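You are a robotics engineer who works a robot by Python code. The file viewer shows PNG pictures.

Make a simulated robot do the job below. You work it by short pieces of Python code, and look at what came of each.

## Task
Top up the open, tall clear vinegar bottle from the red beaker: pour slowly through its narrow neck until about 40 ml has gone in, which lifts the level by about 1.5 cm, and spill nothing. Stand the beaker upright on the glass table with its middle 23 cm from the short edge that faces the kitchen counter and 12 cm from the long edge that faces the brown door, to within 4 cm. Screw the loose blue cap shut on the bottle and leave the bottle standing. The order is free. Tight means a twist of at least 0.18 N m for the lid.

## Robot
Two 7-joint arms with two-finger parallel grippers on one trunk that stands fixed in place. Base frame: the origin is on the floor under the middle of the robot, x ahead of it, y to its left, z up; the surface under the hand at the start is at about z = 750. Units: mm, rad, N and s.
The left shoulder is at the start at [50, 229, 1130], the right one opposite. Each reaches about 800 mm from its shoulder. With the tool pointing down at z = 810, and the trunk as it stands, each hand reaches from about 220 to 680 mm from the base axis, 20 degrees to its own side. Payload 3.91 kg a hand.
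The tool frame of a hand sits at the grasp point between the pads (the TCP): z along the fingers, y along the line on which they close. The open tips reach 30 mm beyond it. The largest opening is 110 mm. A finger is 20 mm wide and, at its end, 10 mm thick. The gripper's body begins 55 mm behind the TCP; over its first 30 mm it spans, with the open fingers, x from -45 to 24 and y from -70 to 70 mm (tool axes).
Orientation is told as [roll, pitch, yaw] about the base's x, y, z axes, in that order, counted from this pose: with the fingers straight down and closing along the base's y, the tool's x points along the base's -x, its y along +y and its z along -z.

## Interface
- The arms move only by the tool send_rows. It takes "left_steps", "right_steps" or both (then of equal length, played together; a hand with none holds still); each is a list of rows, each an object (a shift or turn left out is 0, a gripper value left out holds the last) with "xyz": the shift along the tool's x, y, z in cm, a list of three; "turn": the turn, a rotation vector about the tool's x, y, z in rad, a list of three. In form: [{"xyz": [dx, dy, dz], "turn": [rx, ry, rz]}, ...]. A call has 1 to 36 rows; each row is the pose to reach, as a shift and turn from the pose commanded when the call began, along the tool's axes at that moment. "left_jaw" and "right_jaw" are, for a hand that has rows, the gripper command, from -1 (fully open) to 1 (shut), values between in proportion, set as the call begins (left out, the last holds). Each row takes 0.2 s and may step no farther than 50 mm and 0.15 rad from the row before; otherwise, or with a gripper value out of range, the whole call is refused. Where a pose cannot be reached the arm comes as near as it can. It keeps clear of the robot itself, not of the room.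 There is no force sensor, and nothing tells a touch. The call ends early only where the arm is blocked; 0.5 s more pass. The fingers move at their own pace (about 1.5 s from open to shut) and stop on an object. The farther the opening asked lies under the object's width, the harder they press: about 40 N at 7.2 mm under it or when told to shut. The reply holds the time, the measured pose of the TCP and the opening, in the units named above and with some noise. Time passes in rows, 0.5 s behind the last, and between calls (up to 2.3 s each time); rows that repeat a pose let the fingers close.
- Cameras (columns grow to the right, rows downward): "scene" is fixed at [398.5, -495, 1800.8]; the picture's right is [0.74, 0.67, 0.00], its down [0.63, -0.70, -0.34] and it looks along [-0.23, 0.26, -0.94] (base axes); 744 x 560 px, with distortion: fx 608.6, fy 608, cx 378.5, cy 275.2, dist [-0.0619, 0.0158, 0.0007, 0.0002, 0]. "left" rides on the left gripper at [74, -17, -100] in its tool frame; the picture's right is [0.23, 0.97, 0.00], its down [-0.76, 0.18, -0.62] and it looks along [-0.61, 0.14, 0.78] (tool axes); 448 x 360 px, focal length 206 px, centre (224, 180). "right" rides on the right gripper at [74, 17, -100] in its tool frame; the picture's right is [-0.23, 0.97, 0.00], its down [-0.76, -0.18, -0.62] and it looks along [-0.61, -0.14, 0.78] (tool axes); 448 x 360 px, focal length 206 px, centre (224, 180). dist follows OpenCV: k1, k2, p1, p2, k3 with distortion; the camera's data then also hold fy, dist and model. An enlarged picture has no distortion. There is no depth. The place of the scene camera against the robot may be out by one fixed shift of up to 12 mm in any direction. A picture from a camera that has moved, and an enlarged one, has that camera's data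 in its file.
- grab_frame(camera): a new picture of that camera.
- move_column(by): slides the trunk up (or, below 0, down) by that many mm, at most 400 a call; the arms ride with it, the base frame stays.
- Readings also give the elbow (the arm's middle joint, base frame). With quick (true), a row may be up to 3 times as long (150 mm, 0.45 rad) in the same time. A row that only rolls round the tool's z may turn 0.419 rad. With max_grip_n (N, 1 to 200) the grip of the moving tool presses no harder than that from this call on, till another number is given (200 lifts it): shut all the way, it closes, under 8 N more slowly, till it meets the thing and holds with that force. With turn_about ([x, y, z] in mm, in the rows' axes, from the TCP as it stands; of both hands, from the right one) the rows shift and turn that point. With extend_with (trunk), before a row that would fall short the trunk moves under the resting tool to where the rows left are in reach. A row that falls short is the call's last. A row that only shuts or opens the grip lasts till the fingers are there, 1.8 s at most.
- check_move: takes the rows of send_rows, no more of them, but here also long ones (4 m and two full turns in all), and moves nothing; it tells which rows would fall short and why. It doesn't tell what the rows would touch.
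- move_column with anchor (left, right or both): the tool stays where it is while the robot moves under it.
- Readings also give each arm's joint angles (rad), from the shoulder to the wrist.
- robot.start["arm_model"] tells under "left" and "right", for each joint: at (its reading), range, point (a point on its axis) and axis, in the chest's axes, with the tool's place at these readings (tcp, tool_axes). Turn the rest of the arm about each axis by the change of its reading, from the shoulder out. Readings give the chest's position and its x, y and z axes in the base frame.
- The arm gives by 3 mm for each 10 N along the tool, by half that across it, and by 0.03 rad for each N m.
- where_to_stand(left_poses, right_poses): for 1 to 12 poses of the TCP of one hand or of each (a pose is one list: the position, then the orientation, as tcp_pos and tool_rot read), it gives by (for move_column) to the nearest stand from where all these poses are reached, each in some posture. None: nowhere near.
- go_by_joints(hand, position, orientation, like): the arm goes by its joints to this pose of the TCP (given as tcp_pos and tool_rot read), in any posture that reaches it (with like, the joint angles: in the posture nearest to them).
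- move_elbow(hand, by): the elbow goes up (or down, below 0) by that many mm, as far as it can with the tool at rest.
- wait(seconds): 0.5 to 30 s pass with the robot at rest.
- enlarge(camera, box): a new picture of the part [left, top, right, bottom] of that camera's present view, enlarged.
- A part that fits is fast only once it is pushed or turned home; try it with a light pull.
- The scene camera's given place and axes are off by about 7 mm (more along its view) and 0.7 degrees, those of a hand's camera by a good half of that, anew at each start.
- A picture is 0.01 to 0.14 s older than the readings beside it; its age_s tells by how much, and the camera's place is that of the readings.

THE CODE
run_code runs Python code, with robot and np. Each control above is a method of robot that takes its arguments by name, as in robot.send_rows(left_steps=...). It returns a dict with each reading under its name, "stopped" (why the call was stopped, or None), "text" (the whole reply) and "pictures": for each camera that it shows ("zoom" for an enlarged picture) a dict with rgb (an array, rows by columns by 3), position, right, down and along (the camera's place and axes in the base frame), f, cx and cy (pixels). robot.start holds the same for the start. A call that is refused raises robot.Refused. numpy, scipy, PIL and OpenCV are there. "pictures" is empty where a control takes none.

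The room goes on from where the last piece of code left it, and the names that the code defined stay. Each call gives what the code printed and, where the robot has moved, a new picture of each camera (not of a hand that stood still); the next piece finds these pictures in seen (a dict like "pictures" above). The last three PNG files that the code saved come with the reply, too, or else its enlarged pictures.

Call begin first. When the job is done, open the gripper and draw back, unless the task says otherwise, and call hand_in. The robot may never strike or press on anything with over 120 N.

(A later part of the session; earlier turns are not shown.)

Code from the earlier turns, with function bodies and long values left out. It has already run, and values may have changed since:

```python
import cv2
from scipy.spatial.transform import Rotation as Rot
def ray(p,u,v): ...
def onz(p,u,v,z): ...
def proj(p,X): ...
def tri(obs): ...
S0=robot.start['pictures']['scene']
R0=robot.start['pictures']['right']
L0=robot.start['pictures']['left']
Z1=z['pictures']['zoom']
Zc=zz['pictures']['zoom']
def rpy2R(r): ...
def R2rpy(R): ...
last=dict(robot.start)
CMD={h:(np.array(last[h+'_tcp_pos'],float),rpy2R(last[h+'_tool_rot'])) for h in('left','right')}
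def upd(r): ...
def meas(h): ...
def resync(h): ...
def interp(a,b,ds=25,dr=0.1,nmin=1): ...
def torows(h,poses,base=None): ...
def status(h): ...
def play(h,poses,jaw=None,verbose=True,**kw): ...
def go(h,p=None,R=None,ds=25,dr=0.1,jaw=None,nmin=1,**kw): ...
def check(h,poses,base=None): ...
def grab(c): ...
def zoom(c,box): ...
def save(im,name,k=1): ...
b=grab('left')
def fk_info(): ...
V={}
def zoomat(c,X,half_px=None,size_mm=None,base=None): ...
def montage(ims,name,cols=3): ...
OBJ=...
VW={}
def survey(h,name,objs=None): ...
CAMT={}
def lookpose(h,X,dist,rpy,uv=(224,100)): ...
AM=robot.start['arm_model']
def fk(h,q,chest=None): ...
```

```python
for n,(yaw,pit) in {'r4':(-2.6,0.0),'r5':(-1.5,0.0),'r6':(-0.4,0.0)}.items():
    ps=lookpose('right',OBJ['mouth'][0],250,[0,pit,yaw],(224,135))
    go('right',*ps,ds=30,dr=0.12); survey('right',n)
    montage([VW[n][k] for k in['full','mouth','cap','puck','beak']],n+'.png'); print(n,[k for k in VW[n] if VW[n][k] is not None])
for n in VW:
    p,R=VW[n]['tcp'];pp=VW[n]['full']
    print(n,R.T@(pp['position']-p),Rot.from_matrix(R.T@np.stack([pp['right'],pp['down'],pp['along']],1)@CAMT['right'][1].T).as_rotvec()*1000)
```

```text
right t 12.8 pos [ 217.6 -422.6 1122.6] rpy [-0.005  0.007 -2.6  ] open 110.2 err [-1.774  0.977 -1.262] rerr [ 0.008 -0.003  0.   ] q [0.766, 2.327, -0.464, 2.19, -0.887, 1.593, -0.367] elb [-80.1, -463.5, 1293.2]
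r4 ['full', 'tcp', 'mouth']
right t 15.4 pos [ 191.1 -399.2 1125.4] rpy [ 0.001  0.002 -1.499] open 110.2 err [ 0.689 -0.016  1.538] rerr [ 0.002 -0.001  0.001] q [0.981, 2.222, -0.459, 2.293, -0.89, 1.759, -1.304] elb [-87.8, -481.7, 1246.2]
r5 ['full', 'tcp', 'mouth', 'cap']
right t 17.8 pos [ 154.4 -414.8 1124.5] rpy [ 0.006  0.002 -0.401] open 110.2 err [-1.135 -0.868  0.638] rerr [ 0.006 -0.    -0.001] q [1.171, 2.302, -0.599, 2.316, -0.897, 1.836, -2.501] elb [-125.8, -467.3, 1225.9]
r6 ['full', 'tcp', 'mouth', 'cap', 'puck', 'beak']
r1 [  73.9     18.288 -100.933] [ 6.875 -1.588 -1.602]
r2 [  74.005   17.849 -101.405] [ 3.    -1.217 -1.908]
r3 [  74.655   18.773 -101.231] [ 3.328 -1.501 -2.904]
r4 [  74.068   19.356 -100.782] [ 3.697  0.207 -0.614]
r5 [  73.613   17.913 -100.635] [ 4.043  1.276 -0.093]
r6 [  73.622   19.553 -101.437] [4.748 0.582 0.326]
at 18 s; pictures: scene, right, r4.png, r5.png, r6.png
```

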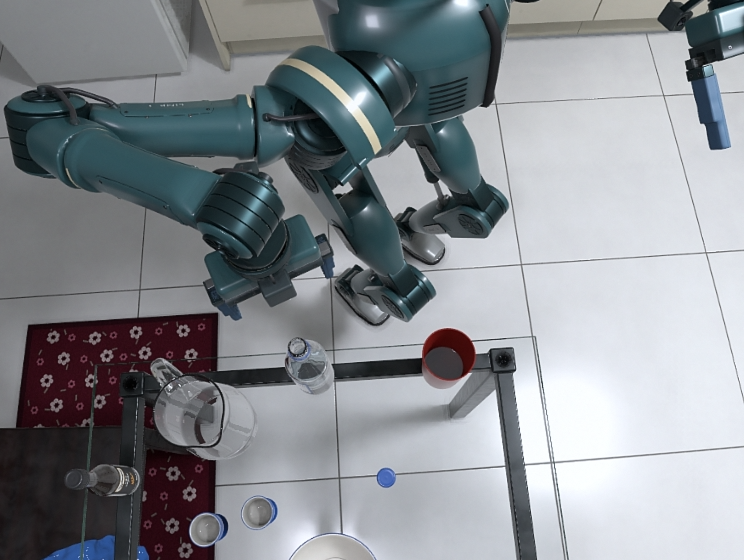

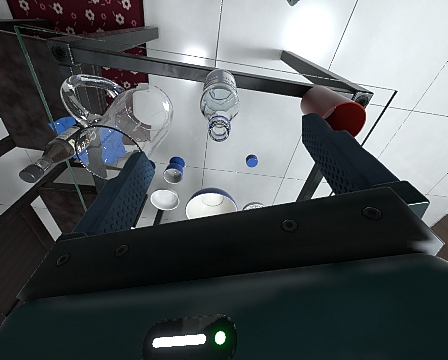

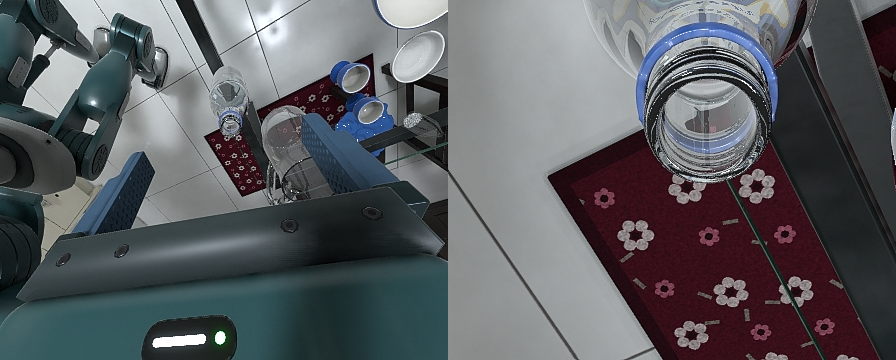

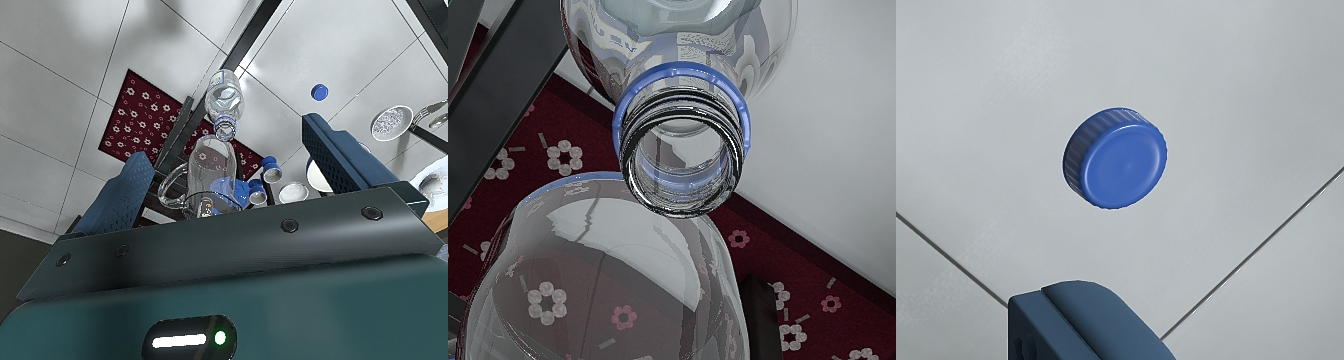

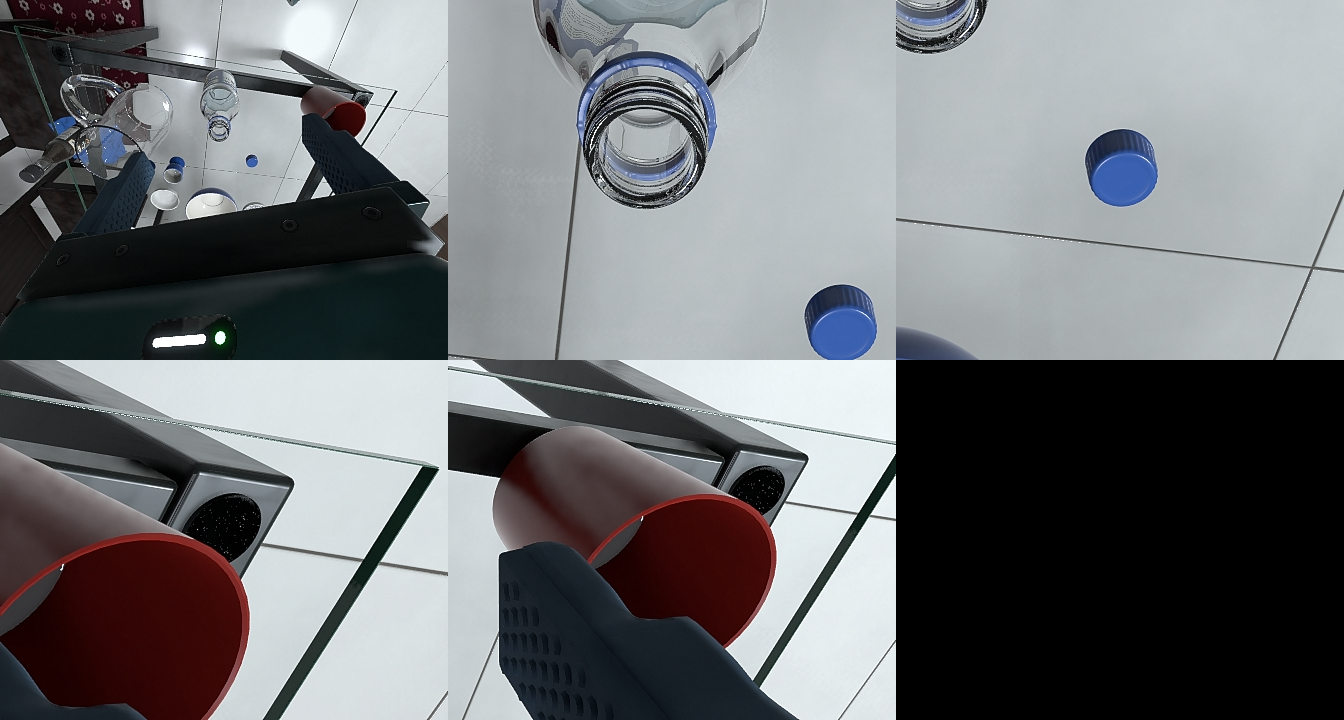

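```python
from scipy.optimize import least_squares
def corr(p,c):
    # c: 6 params in camera frame (t mm, rot mrad)
    q=dict(p); C=np.stack([p['right'],p['down'],p['along']],1)
    U,_,Vt=np.linalg.svd(C);C=U@Vt
    q['position']=p['position']+C@c[:3]; C2=C@Rot.from_rotvec(np.array(c[3:6])/1000).as_matrix()
    q['right'],q['down'],q['along']=C2.T
    return q
obsR=[('mouth',VW['r1']['mouth'],214,191),('mouth',VW['r4']['mouth'],259,127),('mouth',VW['r5']['mouth'],233,163),('mouth',VW['r6']['mouth'],197,153),
('cap',VW['r1']['cap'],220,179),('cap',VW['r2']['cap'],225,176),('cap',VW['r3']['cap'],218.5,173),('cap',VW['r5']['cap'],228,164),('cap',VW['r6']['cap'],227,179),
('puck',VW['r1']['puck'],216,178),('puck',VW['r2']['puck'],225.5,177),('puck',VW['r3']['puck'],221.5,164.5),('puck',Za,364,170),
('corner',VW['r1']['puck'],403,94),('corner',VW['r6']['puck'],438,107),('corner',Za,417,174)]
names=['mouth','cap','puck','corner']
for n in names: print(n,tri([(p,u,v) for m,p,u,v in obsR if m==n]))
def resid(x):
    r=[]
    for m,p,u,v in obsR:
        i=names.index(m); r+=list((proj(corr(p,x[:6]),x[6+3*i:9+3*i])-[u,v])/p['f']*1000/1.0)
    return np.r_[r,x[:3]/3,x[3:6]/5]
x0=np.r_[np.zeros(6),np.concatenate([tri([(p,u,v) for m,p,u,v in obsR if m==n])[0] for n in names])]
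s=least_squares(resid,x0);print(s.x[:6]);print(s.x[6:].reshape(-1,3));print(s.fun)
print(np.sqrt(np.diag(np.linalg.inv(s.jac.T@s.jac))))
```

```text
mouth (array([ 185.749, -443.223,  975.209]), [2.7, 1.8, 0.3, 0.8])
cap (array([ 390.318, -488.592,  758.032]), [3.2, 1.5, 1.5, 3.0, 0.5])
puck (array([ 413.745, -197.109,  726.465]), [1.7, 0.5, 3.3, 2.8])
corner (array([ 427.608, -132.894,  745.276]), [1.2, 2.2, 3.0])
[-0.19   2.684  5.325  4.911  1.571  9.074]
[[ 187.053 -442.708  981.313]
 [ 389.71  -488.702  762.616]
 [ 415.302 -200.46   731.584]
 [ 431.713 -133.879  746.366]]
[ 0.702 -0.871  0.127  0.888  0.942 -1.313 -1.395  0.864  3.315  1.338  0.74  -0.926 -0.211  0.385 -2.446  0.871 -0.736  1.117  1.725  0.902 -0.934 -1.042
  0.146 -0.32  -2.389 -0.627  3.494  0.3   -2.517  1.554  0.256 -2.968 -0.063  0.895  1.775  0.982  0.314  1.815]
[0.377 0.896 1.315 1.731 0.994 1.474 0.196 0.194 1.255 0.373 0.363 1.724 0.476 0.659 2.249 1.09  0.911 2.264]
at 18 s; pictures: none, as the robot has not moved
```

```python
def camC(p): return np.stack([p['right'],p['down'],p['along']],1)
b0=None
for i in range(8):
    upd(robot.wait(seconds=0.5)); p=grab('right')
    if b0 is None: b0=p
    pf,Rf,_,_=fk('right',last['right_joint angles'])
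    print(last['time'],last['right_tcp_pos'],last['right_tool_rot'],p['position'],Rot.from_matrix(camC(p)@camC(b0).T).as_rotvec()*1000,pf,last['chest position'])
```

```text
18.3 [154.5, -414.8, 1124.5] [0.006, 0.002, -0.404] [  95.8 -369.3 1225.9] [-0. -0.  0.] [ 155.39  -414.805 1123.783] [0.2, -1.3, 1130.0]
18.8 [154.5, -414.7, 1124.5] [0.006, 0.002, -0.406] [  95.8 -369.2 1225.9] [ 0.034  0.112 -0.513] [ 155.39  -414.805 1123.783] [0.2, -1.3, 1130.0]
19.3 [154.5, -414.7, 1124.5] [0.006, 0.002, -0.406] [  95.9 -369.2 1225.9] [ 0.034  0.081 -0.496] [ 155.39  -414.805 1123.783] [0.2, -1.3, 1130.0]
19.9 [154.5, -414.7, 1124.5] [0.006, 0.002, -0.406] [  95.9 -369.2 1225.9] [ 0.016  0.017 -0.478] [ 155.39  -414.805 1123.783] [0.2, -1.3, 1130.0]
20.4 [154.5, -414.7, 1124.5] [0.006, 0.002, -0.406] [  95.9 -369.2 1225.9] [ 0.016  0.017 -0.478] [ 155.39  -414.805 1123.783] [0.2, -1.3, 1130.0]
20.9 [154.5, -414.7, 1124.5] [0.006, 0.002, -0.406] [  95.8 -369.2 1225.9] [ 0.016  0.056 -0.536] [ 155.39  -414.805 1123.783] [0.2, -1.3, 1130.0]
21.4 [154.5, -414.7, 1124.5] [0.006, 0.002, -0.406] [  95.9 -369.2 1225.9] [ 0.016  0.017 -0.518] [ 155.39  -414.805 1123.783] [0.2, -1.3, 1130.0]
21.9 [154.5, -414.7, 1124.5] [0.006, 0.002, -0.406] [  95.9 -369.2 1225.9] [ 0.016  0.017 -0.518] [ 155.39  -414.805 1123.783] [0.2, -1.3, 1130.0]
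at 22 s; pictures: scene
```

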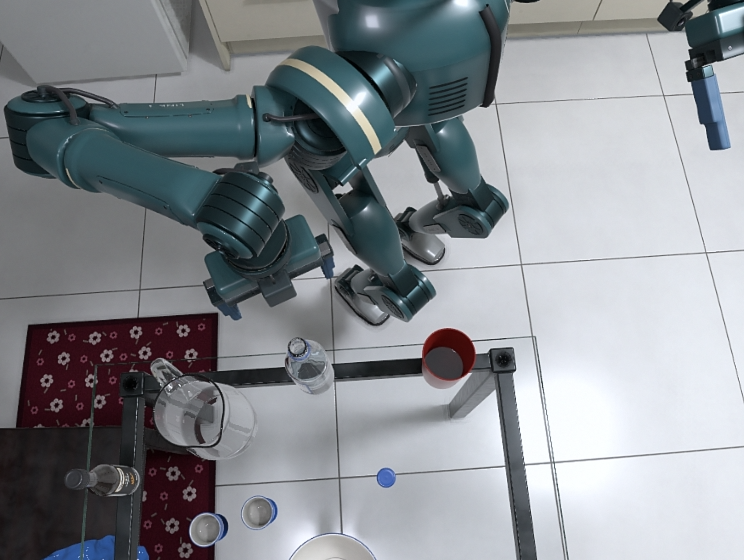

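```python
from scipy.ndimage import map_coordinates,gaussian_filter
CR=s.x[:6].copy()
def circ(c,r,n=72,R=None):
    a=np.linspace(0,2*np.pi,n,endpoint=False); P=np.stack([np.cos(a),np.sin(a),0*a],1)*r
    return np.array(c)+(P if R is None else P@R.T)
def draw(p,curves,k=2,col=(0,255,0)):
    im=cv2.resize(np.array(p['rgb']).astype(np.uint8),None,fx=k,fy=k,interpolation=cv2.INTER_CUBIC)
    for c in curves:
        uv=np.atleast_2d(proj(p,c))
        for u,v in uv:
            if abs(u)<5000 and abs(v)<5000: cv2.circle(im,(int(round((u+.5)*k-.5)),int(round((v+.5)*k-.5))),1,col,-1)
    return im
def redness(p):
    I=p['rgb'].astype(float); return gaussian_filter(I[...,0]-(I[...,1]+I[...,2])/2,0.7)
def rimpts(p,c,r,w=10,R=None,n=90):
    red=redness(p); uv=proj(p,circ(c,r,n,R)); t=np.roll(uv,-1,0)-np.roll(uv,1,0); nn=np.stack([t[:,1],-t[:,0]],1); nn/=np.linalg.norm(nn,axis=1)[:,None]
    out=[];ss=np.arange(-w,w+.1,.25)
    for a,b in zip(uv,nn):
        q=a+ss[:,None]*b
        if q.min()<1 or q[:,0].max()>red.shape[1]-2 or q[:,1].max()>red.shape[0]-2: continue
        v=map_coordinates(red,[q[:,1],q[:,0]],order=1); i=v.argmax()
        if v[i]>70 and 4<i<len(ss)-5:
            m=(v>v[i]-8)&(abs(ss-ss[i])<4); out.append(q[m].mean(0))
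    return np.array(out)
bv=[corr(VW[n]['beak'],CR) for n in['r1','r2','r3','r6']]
print(tri([(bv[0],221,222),(bv[1],252,213),(bv[2],248,160)]))
def circres(p,pts,c,r):
    X=np.array([onz(p,u,v,c[2]) for u,v in pts]); return np.linalg.norm(X[:,:2]-c[:2],axis=1)-r
x=np.r_[tri([(bv[0],221,222),(bv[1],252,213),(bv[2],248,160)])[0],41]
for it in range(3):
    PP=[rimpts(p,x[:3],x[3],w=16 if it==0 else 10) for p in bv]
    f=least_squares(lambda x:np.concatenate([circres(p,q,x[:3],x[3]) for p,q in zip(bv,PP) if len(q)]),x,loss='soft_l1',f_scale=0.5);x=f.x;print(x,np.std(f.fun),[len(q) for q in PP])
BK=x.copy()
montage([draw(p,[circ(x[:3],x[3])],1) for p in bv],'a.png',2)
```

```text
(array([ 344.617, -288.219,  869.104]), [0.5, 0.4, 0.4])
[ 344.561 -290.131  876.321   39.749] 0.6738982575650482 [34, 90, 90, 40]
[ 344.568 -290.121  876.351   39.744] 0.6723270189733122 [33, 90, 90, 40]
[ 344.568 -290.121  876.345   39.743] 0.6702722127162805 [33, 90, 90, 40]
at 22 s; pictures: a.png
```

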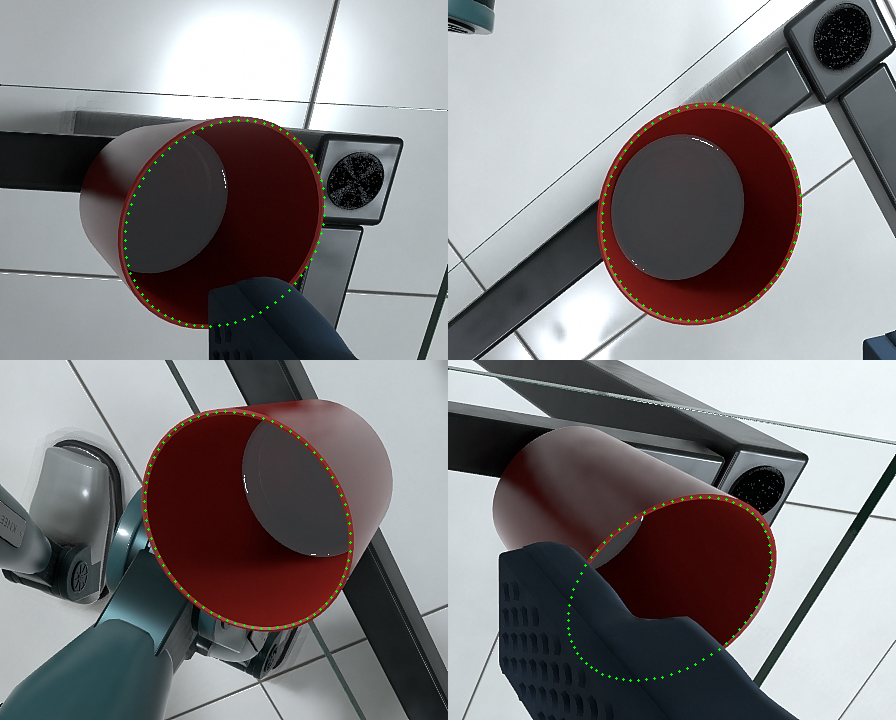

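```python
def liqpts(p,c,r,w=12,R=None,n=90,rim=None):
    red=redness(p); uv=proj(p,circ(c,r,n,R)); t=np.roll(uv,-1,0)-np.roll(uv,1,0); nn=np.stack([t[:,1],-t[:,0]],1); nn/=np.linalg.norm(nn,axis=1)[:,None]
    cen=uv.mean(0); out=[];ss=np.arange(-w,w+.1,.25)
    poly=proj(p,circ(rim[:3],rim[3]-3)).astype(np.float32)
    for a,b in zip(uv,nn):
        if b@(a-cen)<0:b=-b
        q=a+ss[:,None]*b
        v=map_coordinates(red,[q[:,1],q[:,0]],order=1)
        lo,hi=v[:8].mean(),v[-8:].mean()
        if hi-lo>25:
            i=np.argmax(v>(lo+hi)/2)
            if cv2.pointPolygonTest(poly,tuple(map(float,q[i])),False)>0: out.append(q[i])
    return np.array(out)
x=np.r_[BK[:2],785,33]
for it in range(3):
    PP=[liqpts(p,x[:3],x[3],w=16 if it==0 else 7,rim=BK) for p in bv]
    f=least_squares(lambda x:np.concatenate([circres(p,q,x[:3],x[3]) for p,q in zip(bv,PP) if len(q)]),x,loss='soft_l1',f_scale=0.5);x=f.x;print(x,np.std(f.fun),[len(q) for q in PP])
for p,q in zip(bv,PP):
    if len(q)>10:
        f=least_squares(lambda y:circres(p,q,np.r_[BK[:2],y[0]],y[1]),x[2:]);print(f.x,np.std(f.fun))
montage([draw(p,[circ(x[:3],x[3]),circ([*BK[:2],748],32)],1) for p in bv],'a.png',2)
```

```text
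[ 344.254 -290.506  776.311   33.899] 0.5880514144127457 [34, 90, 42, 11]
[ 344.405 -290.443  776.015   33.872] 0.5082554623824146 [24, 82, 40, 11]
[ 344.411 -290.433  775.877   33.881] 0.4940592237116608 [24, 82, 40, 10]
[769.757  34.322] 0.04779568825914927
[773.42  34.16] 0.2589789501890845
[775.31  33.95] 0.10827980662147203
at 22 s; pictures: a.png
```

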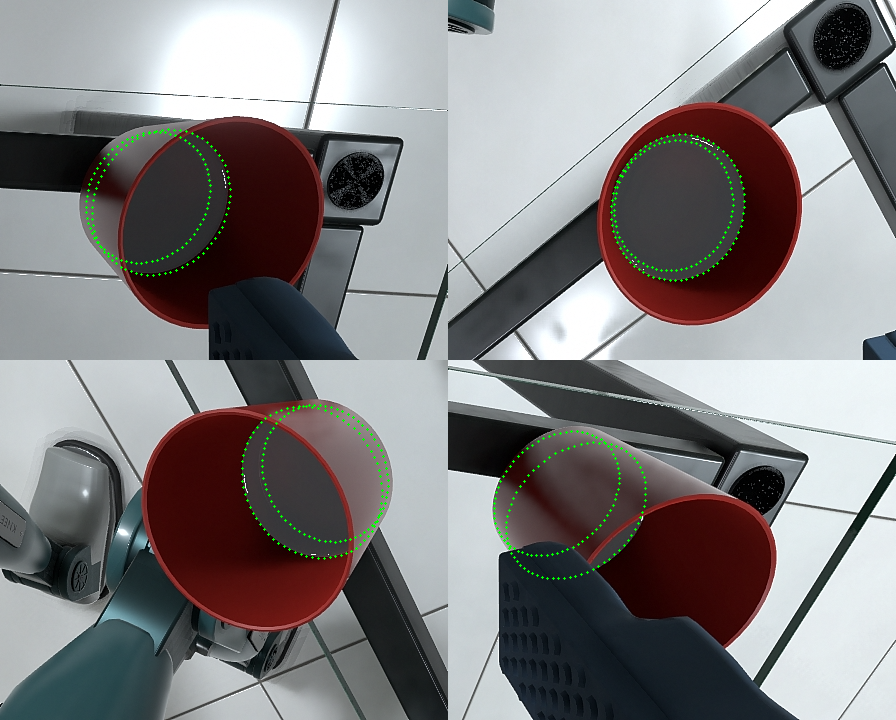

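```python
PT={n:s.x[6+3*i:9+3*i] for i,n in enumerate(names)}
# scene calibration
so=[(PT['mouth'],Z1,95,118),(PT['cap'],Z1,312,441),(PT['puck'],Z1,600,147),(PT['corner'],Z1,679,91),(BK[:3],Z1,466,135)]
f=least_squares(lambda c:np.r_[np.concatenate([(proj(corr(p,c),X)-[u,v])/1.5 for X,p,u,v in so]),c[:3]/10,c[3:]/10],np.zeros(6));CS=f.x;print(CS,f.fun)
Sc=corr(S0,CS);Zcc=corr(Zc,CS)
print('left corner',onz(Zcc,221,138,748),'right edge',onz(Sc,565,558,748),onz(corr(Z1,CS),679,91,748))
r6=corr(VW['r6']['full'],CR); r1=corr(VW['r1']['full'],CR)
print('jug rim',tri([(Zcc,422,233),(r1,99,136)]))
print('soy top',tri([(Zcc,172,383),(r1,36,167),(r6,28,175)]))
print('jug handle',tri([(Zcc,355,135),(r1,70,85)]))
print('edge pts',[onz(corr(VW['r1']['puck'],CR),u,v,748) for u,v in[(403,94),(0,71),(320,358)]])
```

```text
[ -8.111   4.545   1.391 -13.115  -1.578  15.831] [-0.5   -0.501  0.321 -0.558  0.202  1.047 -0.417 -0.381  0.368  0.561 -0.811  0.455  0.139 -1.312 -0.158  1.583]
left corner [-119.801 -685.591  748.   ] right edge [ 685.809 -395.533  748.   ] [ 432.246 -134.499  748.   ]
jug rim (array([ 128.192, -603.998,  954.326]), [0.8, 0.8])
soy top (array([  68.247, -779.776,  927.249]), [0.2, 1.5, 1.3])
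jug handle (array([  27.723, -594.149,  906.677]), [0.3, 0.3])
edge pts [array([ 429.831, -135.735,  748.   ]), array([ 316.386, -249.087,  748.   ]), array([ 503.672, -208.312,  748.   ])]
at 22 s; pictures: none, as the robot has not moved
```

```python
print('far corner',onz(b,448-1-632/2,360-1-640/2,748))
def side(az,pitch=0,roll=0):
    # tool z at azimuth az (deg), pitched down by pitch; x up; then roll about tool z
    a=np.radians(az);t=np.radians(pitch)
    z=np.array([np.cos(a)*np.cos(t),np.sin(a)*np.cos(t),-np.sin(t)]);x=np.array([np.cos(a)*np.sin(t),np.sin(a)*np.sin(t),np.cos(t)])
    return np.stack([x,np.cross(z,x),z],1)@Rot.from_rotvec([0,0,np.radians(roll)]).as_matrix()
def ik(h,p,R,q0,chest=None,wq=0.02):
    rg=np.array(AM[h]['range']);q0=np.clip(q0,rg[:,0]+.03,rg[:,1]-.03)
    def f(q):
        a,B,_,_=fk(h,q,chest); return np.r_[(a-p)/5,Rot.from_matrix(B@R.T).as_rotvec()*40,wq*(q-q0)]
    s=least_squares(f,q0,bounds=(rg[:,0]+.02,rg[:,1]-.02),max_nfev=60)
    return s.x,np.linalg.norm(s.fun[:6])
def iks(h,p,R,chest=None,n=12,seed=0):
    rg=np.array(AM[h]['range']);rs=np.random.RandomState(seed);out=[]
    for i in range(n):
        q,e=ik(h,np.array(p,float),R,rs.uniform(rg[:,0],rg[:,1]),chest)
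        if e<0.1:
            out.append((min((q-rg[:,0]).min(),(rg[:,1]-q).min()),q,fk(h,q,chest)[2][3]))
    out.sort(key=lambda t:-t[0]);return out
ch=[0,0,1000]
for nm,p,R in[('grasp',[344.5,-290,815],side(-60)),('place',[510,-382,815],side(-55)),('pour',[245,-443,1030],side(-85,0,80)),('hold',[187,-443,850],side(-95))]:
    print(nm)
    for m,q,e in iks('left',p,R,ch)[:4]: print('  ',round(m,2),q,e)
```

```text
far corner [ 1284.84  -1003.549   748.   ]
grasp
   0.28 [ 0.771 -0.117 -1.527  1.634  2.568  0.635  1.3  ] [263.667 173.098 781.528]
   0.28 [ 0.71  -0.121 -1.474  1.634  2.586  0.601  1.208] [250.406 171.856 769.607]
   0.23 [ 1.183 -0.171 -1.874  1.633 -0.569 -0.871 -1.318] [327.578 157.603 880.162]
   0.21 [ 0.397 -0.193 -1.212  1.633 -0.341 -0.454 -2.525] [172.587 151.143 725.373]
place
pour
hold
at 22 s; pictures: none, as the robot has not moved
```

```python
psL=lookpose('left',[187,-443,890],400,[0,-1.2,np.radians(-112)],(224,120));print(psL[0],psL[0]+psL[1]@CAMT['left'][0])
mid=(np.array([380,-30,1130.]),rpy2R([0,-1.15,-1.2]))
path=interp(CMD['left'],mid,30,.12)+interp(mid,psL,30,.12)
print(len(path),check('left',path))
q=np.array(last['left_joint angles'])
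for p,R in path[::3]+[path[-1]]:
    q,e=ik('left',p,R,q);print(p,q,round(e,2),fk('left',q)[2][3],fk('left',q)[2][5])
```

```text
[ 274.19  -178.462  918.967] [303.948 -60.494 886.537]
16 every row is in reach
[ 438.333   20.    1255.   ] [ 2.374  0.674 -1.676  2.049 -1.679  0.922 -2.116] 0.0 [ 228.55   405.792 1311.612] [ 302.876  116.518 1346.846]
[ 403.333  -10.    1180.   ] [ 2.175  0.756 -1.705  2.228 -1.825  0.611 -2.243] 0.0 [ 248.508  425.923 1263.755] [ 306.846  130.894 1263.3  ]
[ 369.419  -44.846 1108.897] [ 1.986  0.717 -1.792  2.268 -1.938  0.338 -2.433] 0.0 [ 277.53   416.652 1225.533] [ 318.927  121.452 1185.678]
[ 337.676  -89.385 1045.587] [ 1.827  0.561 -1.868  2.207 -2.039  0.174 -2.552] 0.0 [ 315.39   376.499 1193.572] [ 325.939   85.152 1119.743]
[ 305.933 -133.923  982.277] [ 1.787  0.326 -2.048  2.059 -2.137 -0.079 -2.593] 0.0 [ 344.579  310.187 1185.182] [ 333.805   39.902 1053.746]
[ 274.19  -178.462  918.967] [ 1.725  0.05  -2.198  1.83  -2.269 -0.331 -2.552] 0.0 [ 358.748  227.231 1166.133] [340.496 -14.26  987.823]
[ 274.19  -178.462  918.967] [ 1.725  0.05  -2.198  1.83  -2.269 -0.331 -2.552] 0.0 [ 358.748  227.231 1166.133] [340.496 -14.26  987.823]
at 22 s; pictures: scene
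```

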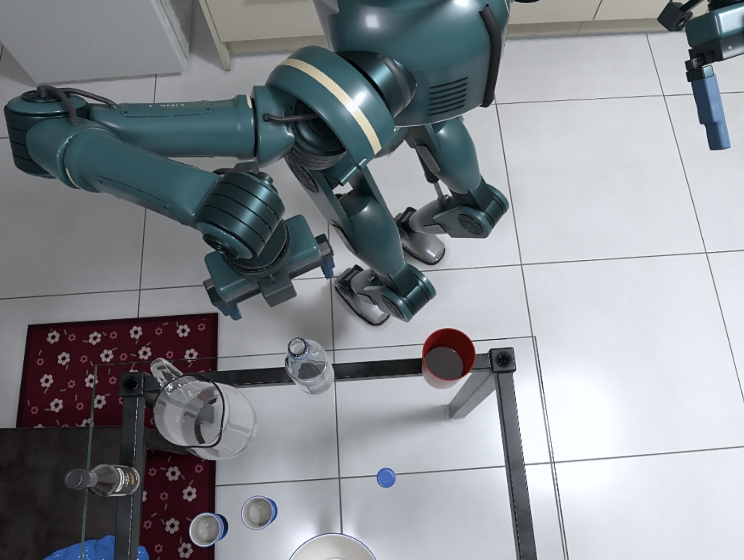

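```python
play('left',path)
upd(robot.wait(seconds=0.5))
d=survey('left','l1')
d['bot']=zoomat('left',[187,-443,865],size_mm=270);d['lev']=zoomat('left',[187,-443,875],size_mm=100)
montage([d[k] for k in['full','mouth','cap','beak','bot','lev']],'a.png')
```

```text
left t 25.5 pos [ 273.9 -175.4  919.2] rpy [-0.006 -1.196 -1.943] open 110.0 err [-0.29   3.062  0.233] rerr [0.005 0.001 0.006] q [1.751, 0.035, -2.227, 1.831, -2.192, -0.356, -2.606] elb [358.2, 222.4, 1173.8]
at 26 s; pictures: scene, left, a.png
```

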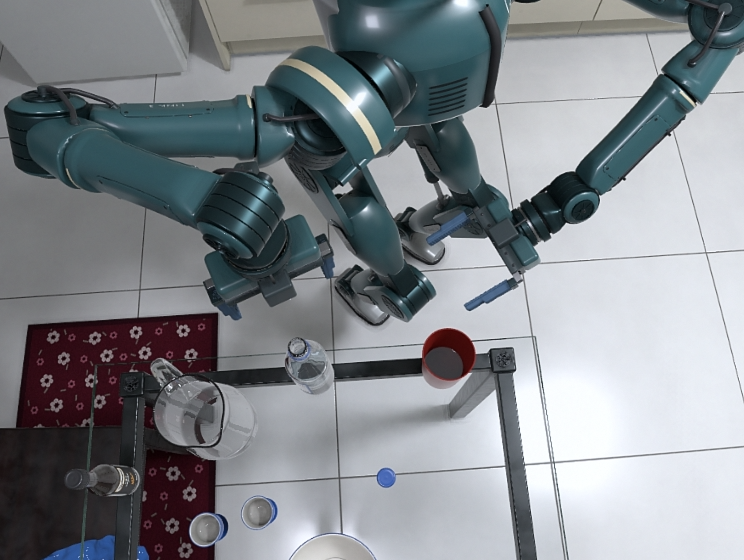

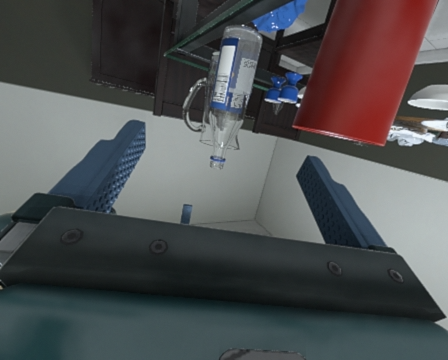

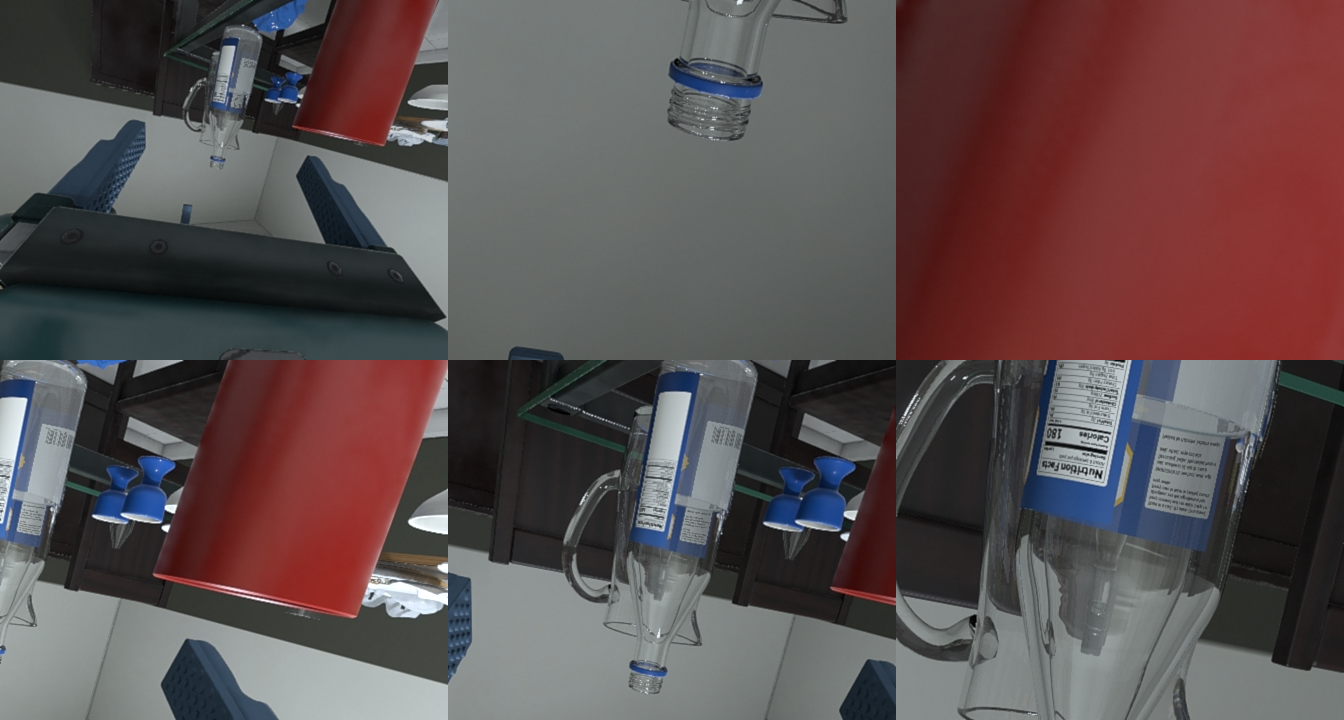

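```python
def rect(p,c,w,z0,z1,k=4,grid=10,az=None):
    c=np.array(c[:2],float); d=c-p['position'][:2] if az is None else np.array([np.cos(np.radians(az)),np.sin(np.radians(az))]); d=d/np.linalg.norm(d); rt=np.array([d[1],-d[0]])
    s=np.arange(-w,w,1/k); zz=np.arange(z1,z0,-1/k)
    S,Zg=np.meshgrid(s,zz); X=np.stack([c[0]+S*rt[0],c[1]+S*rt[1],Zg],-1).reshape(-1,3)
    uv=proj(p,X).reshape(*S.shape,2).astype(np.float32)
    im=cv2.remap(np.ascontiguousarray(p['rgb']).astype(np.uint8),uv[...,0],uv[...,1],cv2.INTER_CUBIC)
    if grid:
        for zv in np.arange(np.ceil(z0/grid)*grid,z1,grid):
            y=int(round((z1-zv)*k)); cv2.line(im,(0,y),(10,y),(255,255,0),1); cv2.line(im,(im.shape[1]-10,y),(im.shape[1],y),(255,255,0),1); cv2.putText(im,str(int(zv)),(12,y+4),0,0.35,(255,255,0),1)
        for sv in np.arange(np.ceil(-w/grid)*grid,w,grid):
            x=int(round((sv+w)*k)); cv2.line(im,(x,0),(x,14 if sv==0 else 7),(255,255,0),1);cv2.line(im,(x,im.shape[0]),(x,im.shape[0]-(14 if sv==0 else 7)),(255,255,0),1)
    return im
def gain(im,g): return np.clip(255*(im/255.)**g,0,255).astype(np.uint8)
M=PT['mouth']
montage([gain(rect(d['bot'],M,50,735,995,3),.7),gain(rect(d['mouth'],M,25,935,1000,10),.8),gain(rect(d['lev'],M,45,820,930,6),.7)],'a.png')
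d['beak2']=zoom('left',[270,0,448,150]); save(rect(d['beak2'],BK,60,760,890,5),'b.png')
```

```text
at 26 s; pictures: a.png, b.png
```

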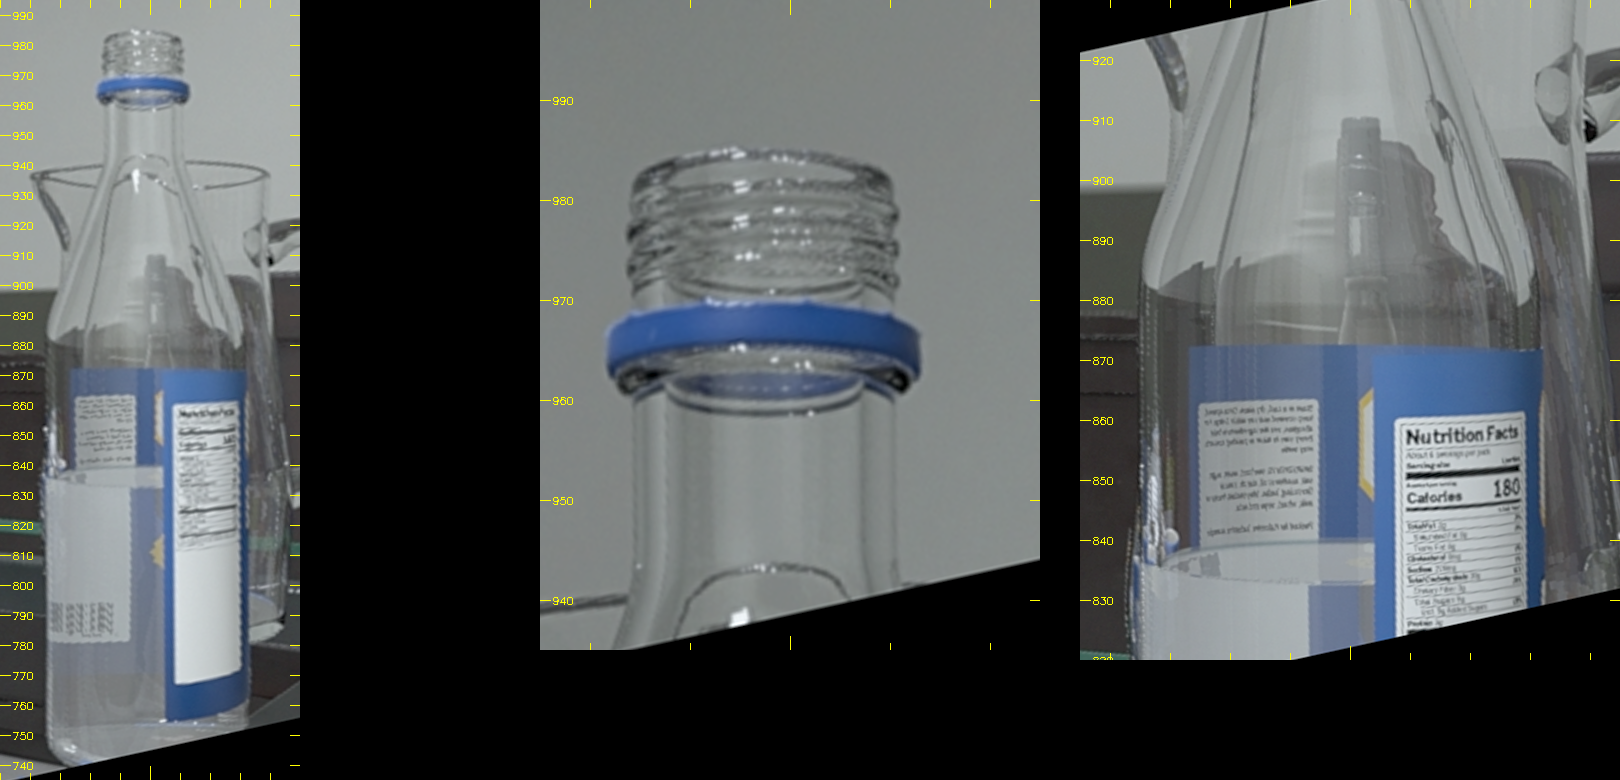

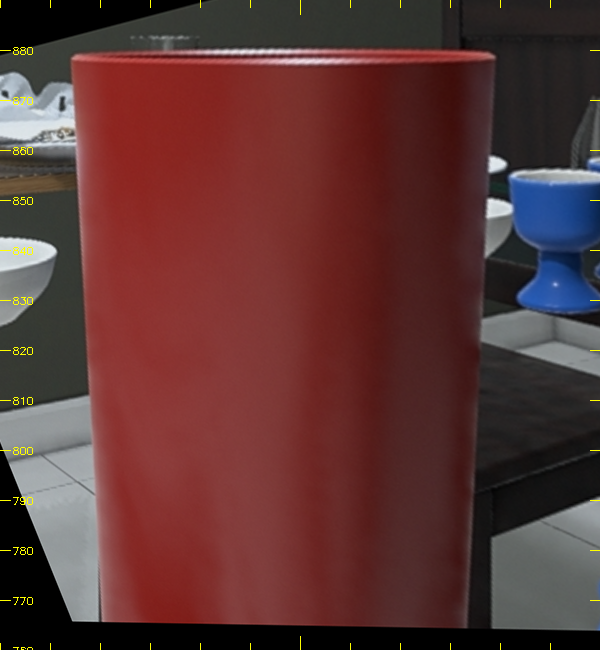

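```python
for cz in(1130,1230):
  ch=[0,0,cz];print('chest',cz)
  for nm,h,p,R in[('pregrasp-20','right',[250,-256,815],side(-20)),('grasp-20','right',[344.5,-290,815],side(-20)),('pregrasp0','right',[245,-290,815],side(0)),('grasp0','right',[344.5,-290,815],side(0)),('up','right',[400,-330,1000],side(0)),('pour','right',[445,-295,1030],side(0,0,-82)),('place','right',[510,-382,815],side(-20)),('hold','left',[445,-235,850],side(-70,20,180))]:
    print(nm)
    for m,q,e in iks(h,p,R,ch,n=10)[:3]: print('  ',round(m,2),q,e)
```

```text
chest 1130
pregrasp-20
   0.33 [-0.287  0.897 -1.164  2.179  1.637  1.654  1.893] [  -1.268 -459.743  928.482]
   0.33 [-0.459  0.835 -0.963  2.179 -1.569 -1.524 -1.254] [ -37.198 -447.791  927.497]
   0.33 [-0.311  0.89  -1.137  2.179 -1.513 -1.637 -1.25 ] [  -6.033 -458.497  928.328]
grasp-20
   0.4 [-0.131  0.936 -0.998  2.11   1.881  1.459  1.914] [  35.007 -468.598  932.9  ]
   0.4 [-0.677  0.002 -0.015  2.11  -1.923 -0.387 -1.201] [-128.452 -229.26   875.768]
   0.4 [-0.498  0.656 -0.501  2.111 -1.444 -1.079 -1.316] [ -54.655 -410.455  900.65 ]
pregrasp0
   0.35 [ 0.283  1.234 -1.874  2.168  1.628  1.651  2.225] [  77.918 -515.273 1012.748]
   0.35 [-0.038  1.247 -1.511  2.168  1.575  1.544  2.221] [  46.782 -516.51  1012.493]
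   0.35 [-0.778  1.08  -0.637  2.168 -1.741 -1.208 -0.892] [ -48.385 -496.803 1007.192]
grasp0
   0.41 [ 0.589  1.193 -1.881  2.103  1.874  1.47   2.249] [ 118.354 -510.004 1016.667]
   0.41 [-0.03   1.181 -1.166  2.103  1.76   1.242  2.19 ] [  53.903 -508.734  995.04 ]
   0.41 [-0.734  0.362 -0.004  2.104 -2.167 -0.294 -0.682] [-129.341 -338.657  901.327]
up
pour
   0.04 [ 0.037 -0.264  0.428  2.475  0.502 -1.004  1.145] [  79.222 -156.207  829.458]
   0.04 [-0.091  0.09   0.268  2.475  0.35  -0.842  1.587] [  41.124 -262.155  821.293]
   0.04 [ 0.038 -0.266  0.429  2.475 -2.64   1.006 -1.999] [  79.555 -155.529  829.656]
place
   0.81 [-0.057  0.663 -0.366  1.706 -1.158 -0.74  -1.325] [  54.587 -414.114  880.618]
   0.81 [ 0.125  0.879 -0.722  1.706 -1.041 -0.972 -1.169] [  90.758 -459.262  925.554]
   0.81 [ 0.241  0.947 -0.904  1.706 -0.988 -1.058 -1.106] [ 108.366 -471.324  944.655]
hold
   0.23 [ 0.957  0.037 -1.517  1.383 -2.628  0.294 -2.663] [304.477 220.451 952.018]
   0.2 [ 0.91   0.033 -1.458  1.383 -2.555  0.319 -2.8  ] [296.604 219.346 941.314]
   0.02 [ 0.838  0.021 -1.365  1.383 -2.472  0.364 -2.982] [283.461 216.039 925.46 ]
chest 1230
pregrasp-20
   0.5 [-0.365  0.686 -1.015  1.77  -1.601 -1.505 -1.007] [ -29.487 -412.086  992.005]
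   0.45 [-0.31   0.71  -1.091  1.77  -1.562 -1.555 -1.007] [ -16.386 -417.467  992.19 ]
   0.42 [-0.27   0.724 -1.145  1.77   1.607  1.589  2.136] [  -7.256 -420.642  992.354]
grasp-20
   0.67 [-0.182  0.719 -0.939  1.709 -1.436 -1.337 -1.004] [  17.585 -421.06   988.044]
   0.66 [-0.167  0.727 -0.96   1.708  1.717  1.35   2.14 ] [  20.948 -422.733  988.953]
   0.63 [-0.134  0.743 -1.009  1.709 -1.4   -1.38  -0.997] [  28.52  -426.285  991.049]
pregrasp0
   0.57 [-0.21   0.99  -1.28   1.761 -1.662 -1.438 -0.748] [  16.84  -477.629 1046.793]
   0.56 [-0.201  0.992 -1.292  1.761 -1.658 -1.443 -0.748] [  18.315 -477.858 1046.844]
   0.5 [-0.094  1.004 -1.432  1.76   1.532  1.503  2.39 ] [  35.507 -479.797 1047.322]
grasp0
   0.81 [-0.225  0.877 -0.918  1.702 -1.664 -1.081 -0.754] [  14.854 -457.187 1022.212]
   0.81 [-0.064  0.937 -1.15   1.702 -1.56  -1.2   -0.759] [  45.454 -467.855 1031.486]
   0.79 [-0.034  0.944 -1.191  1.702 -1.544 -1.22  -0.759] [  50.671 -469.136 1032.986]
up
   0.26 [ 1.228  1.412 -2.232  2.255  2.063  1.251  2.279] [ 106.725 -532.564 1196.671]
   0.26 [-0.455  1.281 -0.394  2.255  1.988  0.931  2.104] [  24.393 -523.794 1135.552]
   0.26 [-0.573  0.368  0.213  2.255 -0.085 -0.155 -2.635] [ -89.46  -344.35   977.564]
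pour
   0.24 [-0.336  0.207  0.152  2.27   0.207 -0.377  1.762] [ -31.109 -295.662  937.671]
   0.24 [-0.246 -0.153  0.338  2.27  -2.409  0.563 -2.144] [  -6.631 -188.315  927.319]
   0.24 [ 0.008  1.214 -0.684  2.27  -0.893 -0.934 -2.72 ] [  66.44  -515.063 1110.093]
place
   1.06 [ 0.132  0.66  -0.742  1.305 -1.378 -0.906 -0.868] [  98.021 -408.358  980.992]
   0.98 [ 0.058  0.581 -0.564  1.305 -1.498 -0.804 -0.887] [  82.19  -390.081  966.378]
   0.92 [ 0.322  0.768 -1.109  1.305 -1.175 -1.083 -0.805] [ 132.923 -431.527 1009.575]
hold
   0.34 [ 0.696 -0.063 -1.371  1.062 -1.893  0.151  2.556] [250.711 189.898 996.13 ]
   0.18 [ 0.824 -0.051 -1.587  1.062 -2.574  0.035 -2.823] [ 276.287  193.137 1020.198]
   0.13 [ 0.83  -0.052 -1.597  1.062 -2.731  0.032 -2.655] [ 277.447  193.1   1021.463]
at 26 s; pictures: none, as the robot has not moved
```

```python
def jawfor(w): return float(np.clip(1-w/55,-1,1))
B0=PT['mouth'].copy()
go('right',[B0[0],B0[1],1100],[0,0,-1.5],ds=25,dr=0.12,jaw=jawfor(60))
go('right',[B0[0],B0[1],1030],[0,0,-1.5],ds=15)
upd(robot.wait(seconds=0.5));status('right')
a=zoomat('right',B0,size_mm=80);b=zoomat('left',B0+[0,0,20],size_mm=130)
VW['r7']={'mouth':a,'tcp':meas('right'),'full':grab('right')}
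montage([draw(corr(a,CR),[circ(B0,13)],2),rect(b,B0,60,950,1070,6)],'a.png')
```

```text
right t 28.4 pos [ 186.1 -442.7 1098.6] rpy [ 0.001  0.004 -1.5  ] open 59.6 err [-0.953  0.008 -1.4  ] rerr [ 0.004 -0.001 -0.   ] q [0.984, 2.337, -0.681, 2.253, -0.986, 1.637, -1.525] elb [-111.5, -462.9, 1256.1]
right t 29.7 pos [ 187.4 -441.4 1026.6] rpy [-0.001  0.002 -1.498] open 59.6 err [ 0.347  1.308 -3.4  ] rerr [0.002 0.001 0.002] q [1.0, 2.318, -0.93, 2.368, -1.166, 1.436, -1.497] elb [-110.7, -465.7, 1248.8]
right t 30.2 pos [ 186.8 -440.8 1027.1] rpy [ 0.001  0.001 -1.496] open 59.6 err [-0.253  1.908 -2.9  ] rerr [ 0.001 -0.001  0.004] q [1.0, 2.32, -0.929, 2.37, -1.164, 1.438, -1.499] elb [-110.7, -465.7, 1248.8]
at 30 s; pictures: scene, right, a.png
```

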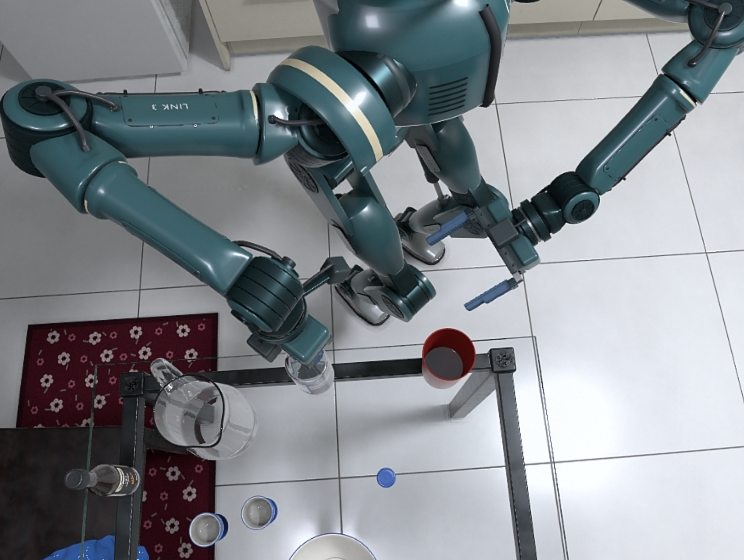

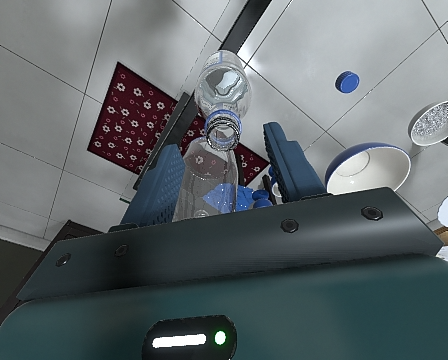

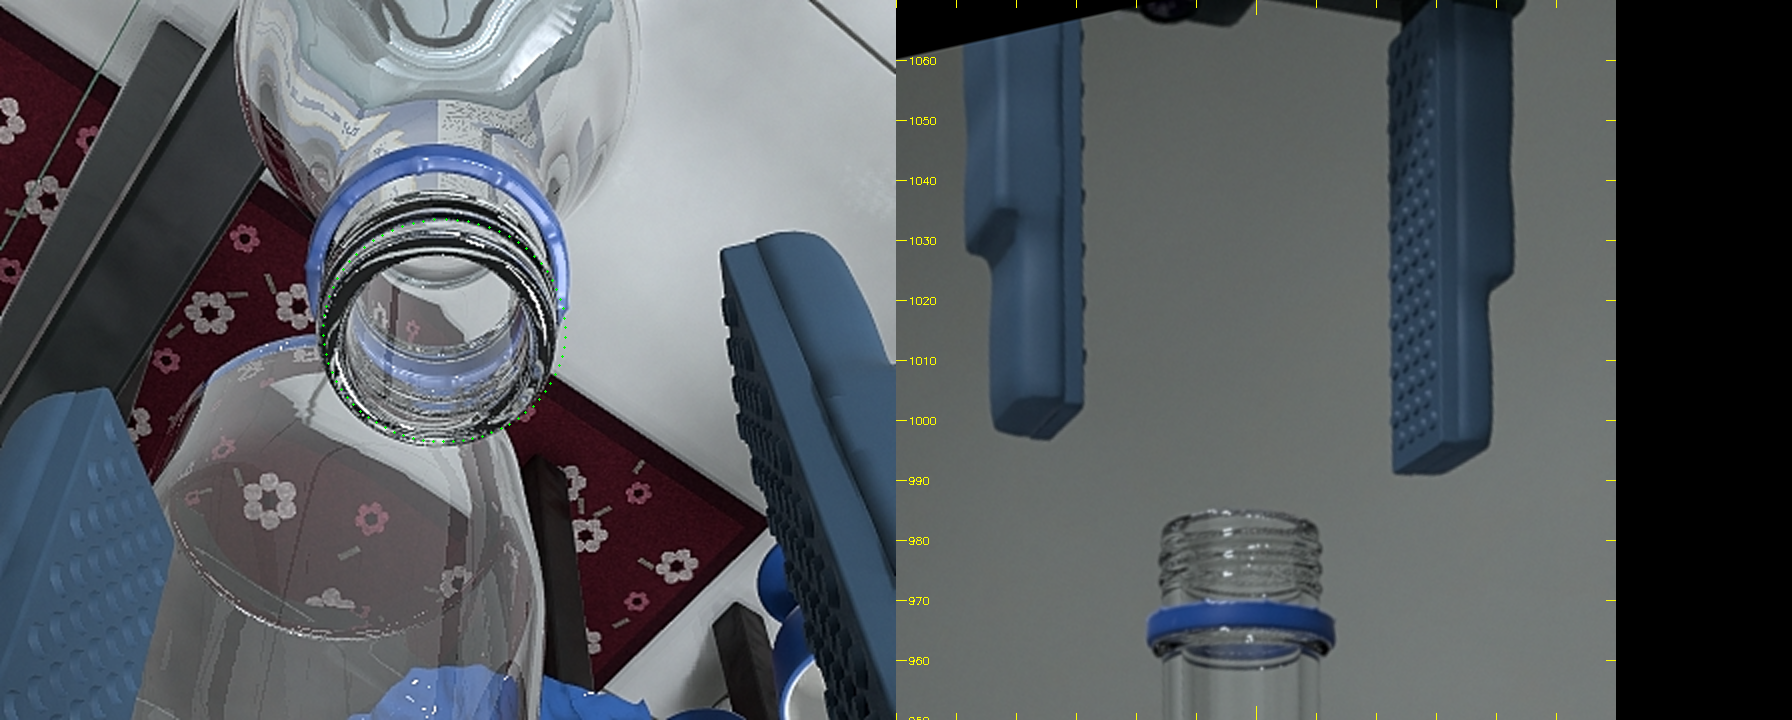

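```python
go('right',[B0[0],B0[1]-1,975],[0,0,-1.5],ds=10)
b0=zoomat('left',B0+[0,0,0],size_mm=130)
play('right',[CMD['right']]*7,jaw=1.0,max_grip_n=35)
b1=zoomat('left',B0+[0,0,0],size_mm=130)
a=zoomat('right',B0,size_mm=80)
montage([rect(b0,B0,50,925,1035,5),rect(b1,B0,50,925,1035,5),a],'a.png')
```

```text
right t 31.9 pos [ 186.6 -442.7  973.7] rpy [ 0.001  0.001 -1.496] open 59.6 err [-0.453  1.008 -1.3  ] rerr [ 0.001 -0.001  0.004] q [0.967, 2.283, -1.112, 2.41, -1.323, 1.278, -1.466] elb [-105.1, -474.8, 1245.2]
right t 34.4 pos [ 187.4 -442.7  972.9] rpy [-0.001  0.001 -1.496] open 25.8 err [ 0.347  1.008 -2.1  ] rerr [0.001 0.001 0.004] q [0.967, 2.283, -1.108, 2.409, -1.321, 1.281, -1.466] elb [-101.8, -474.8, 1244.6]
at 34 s; pictures: scene, right, a.png
```

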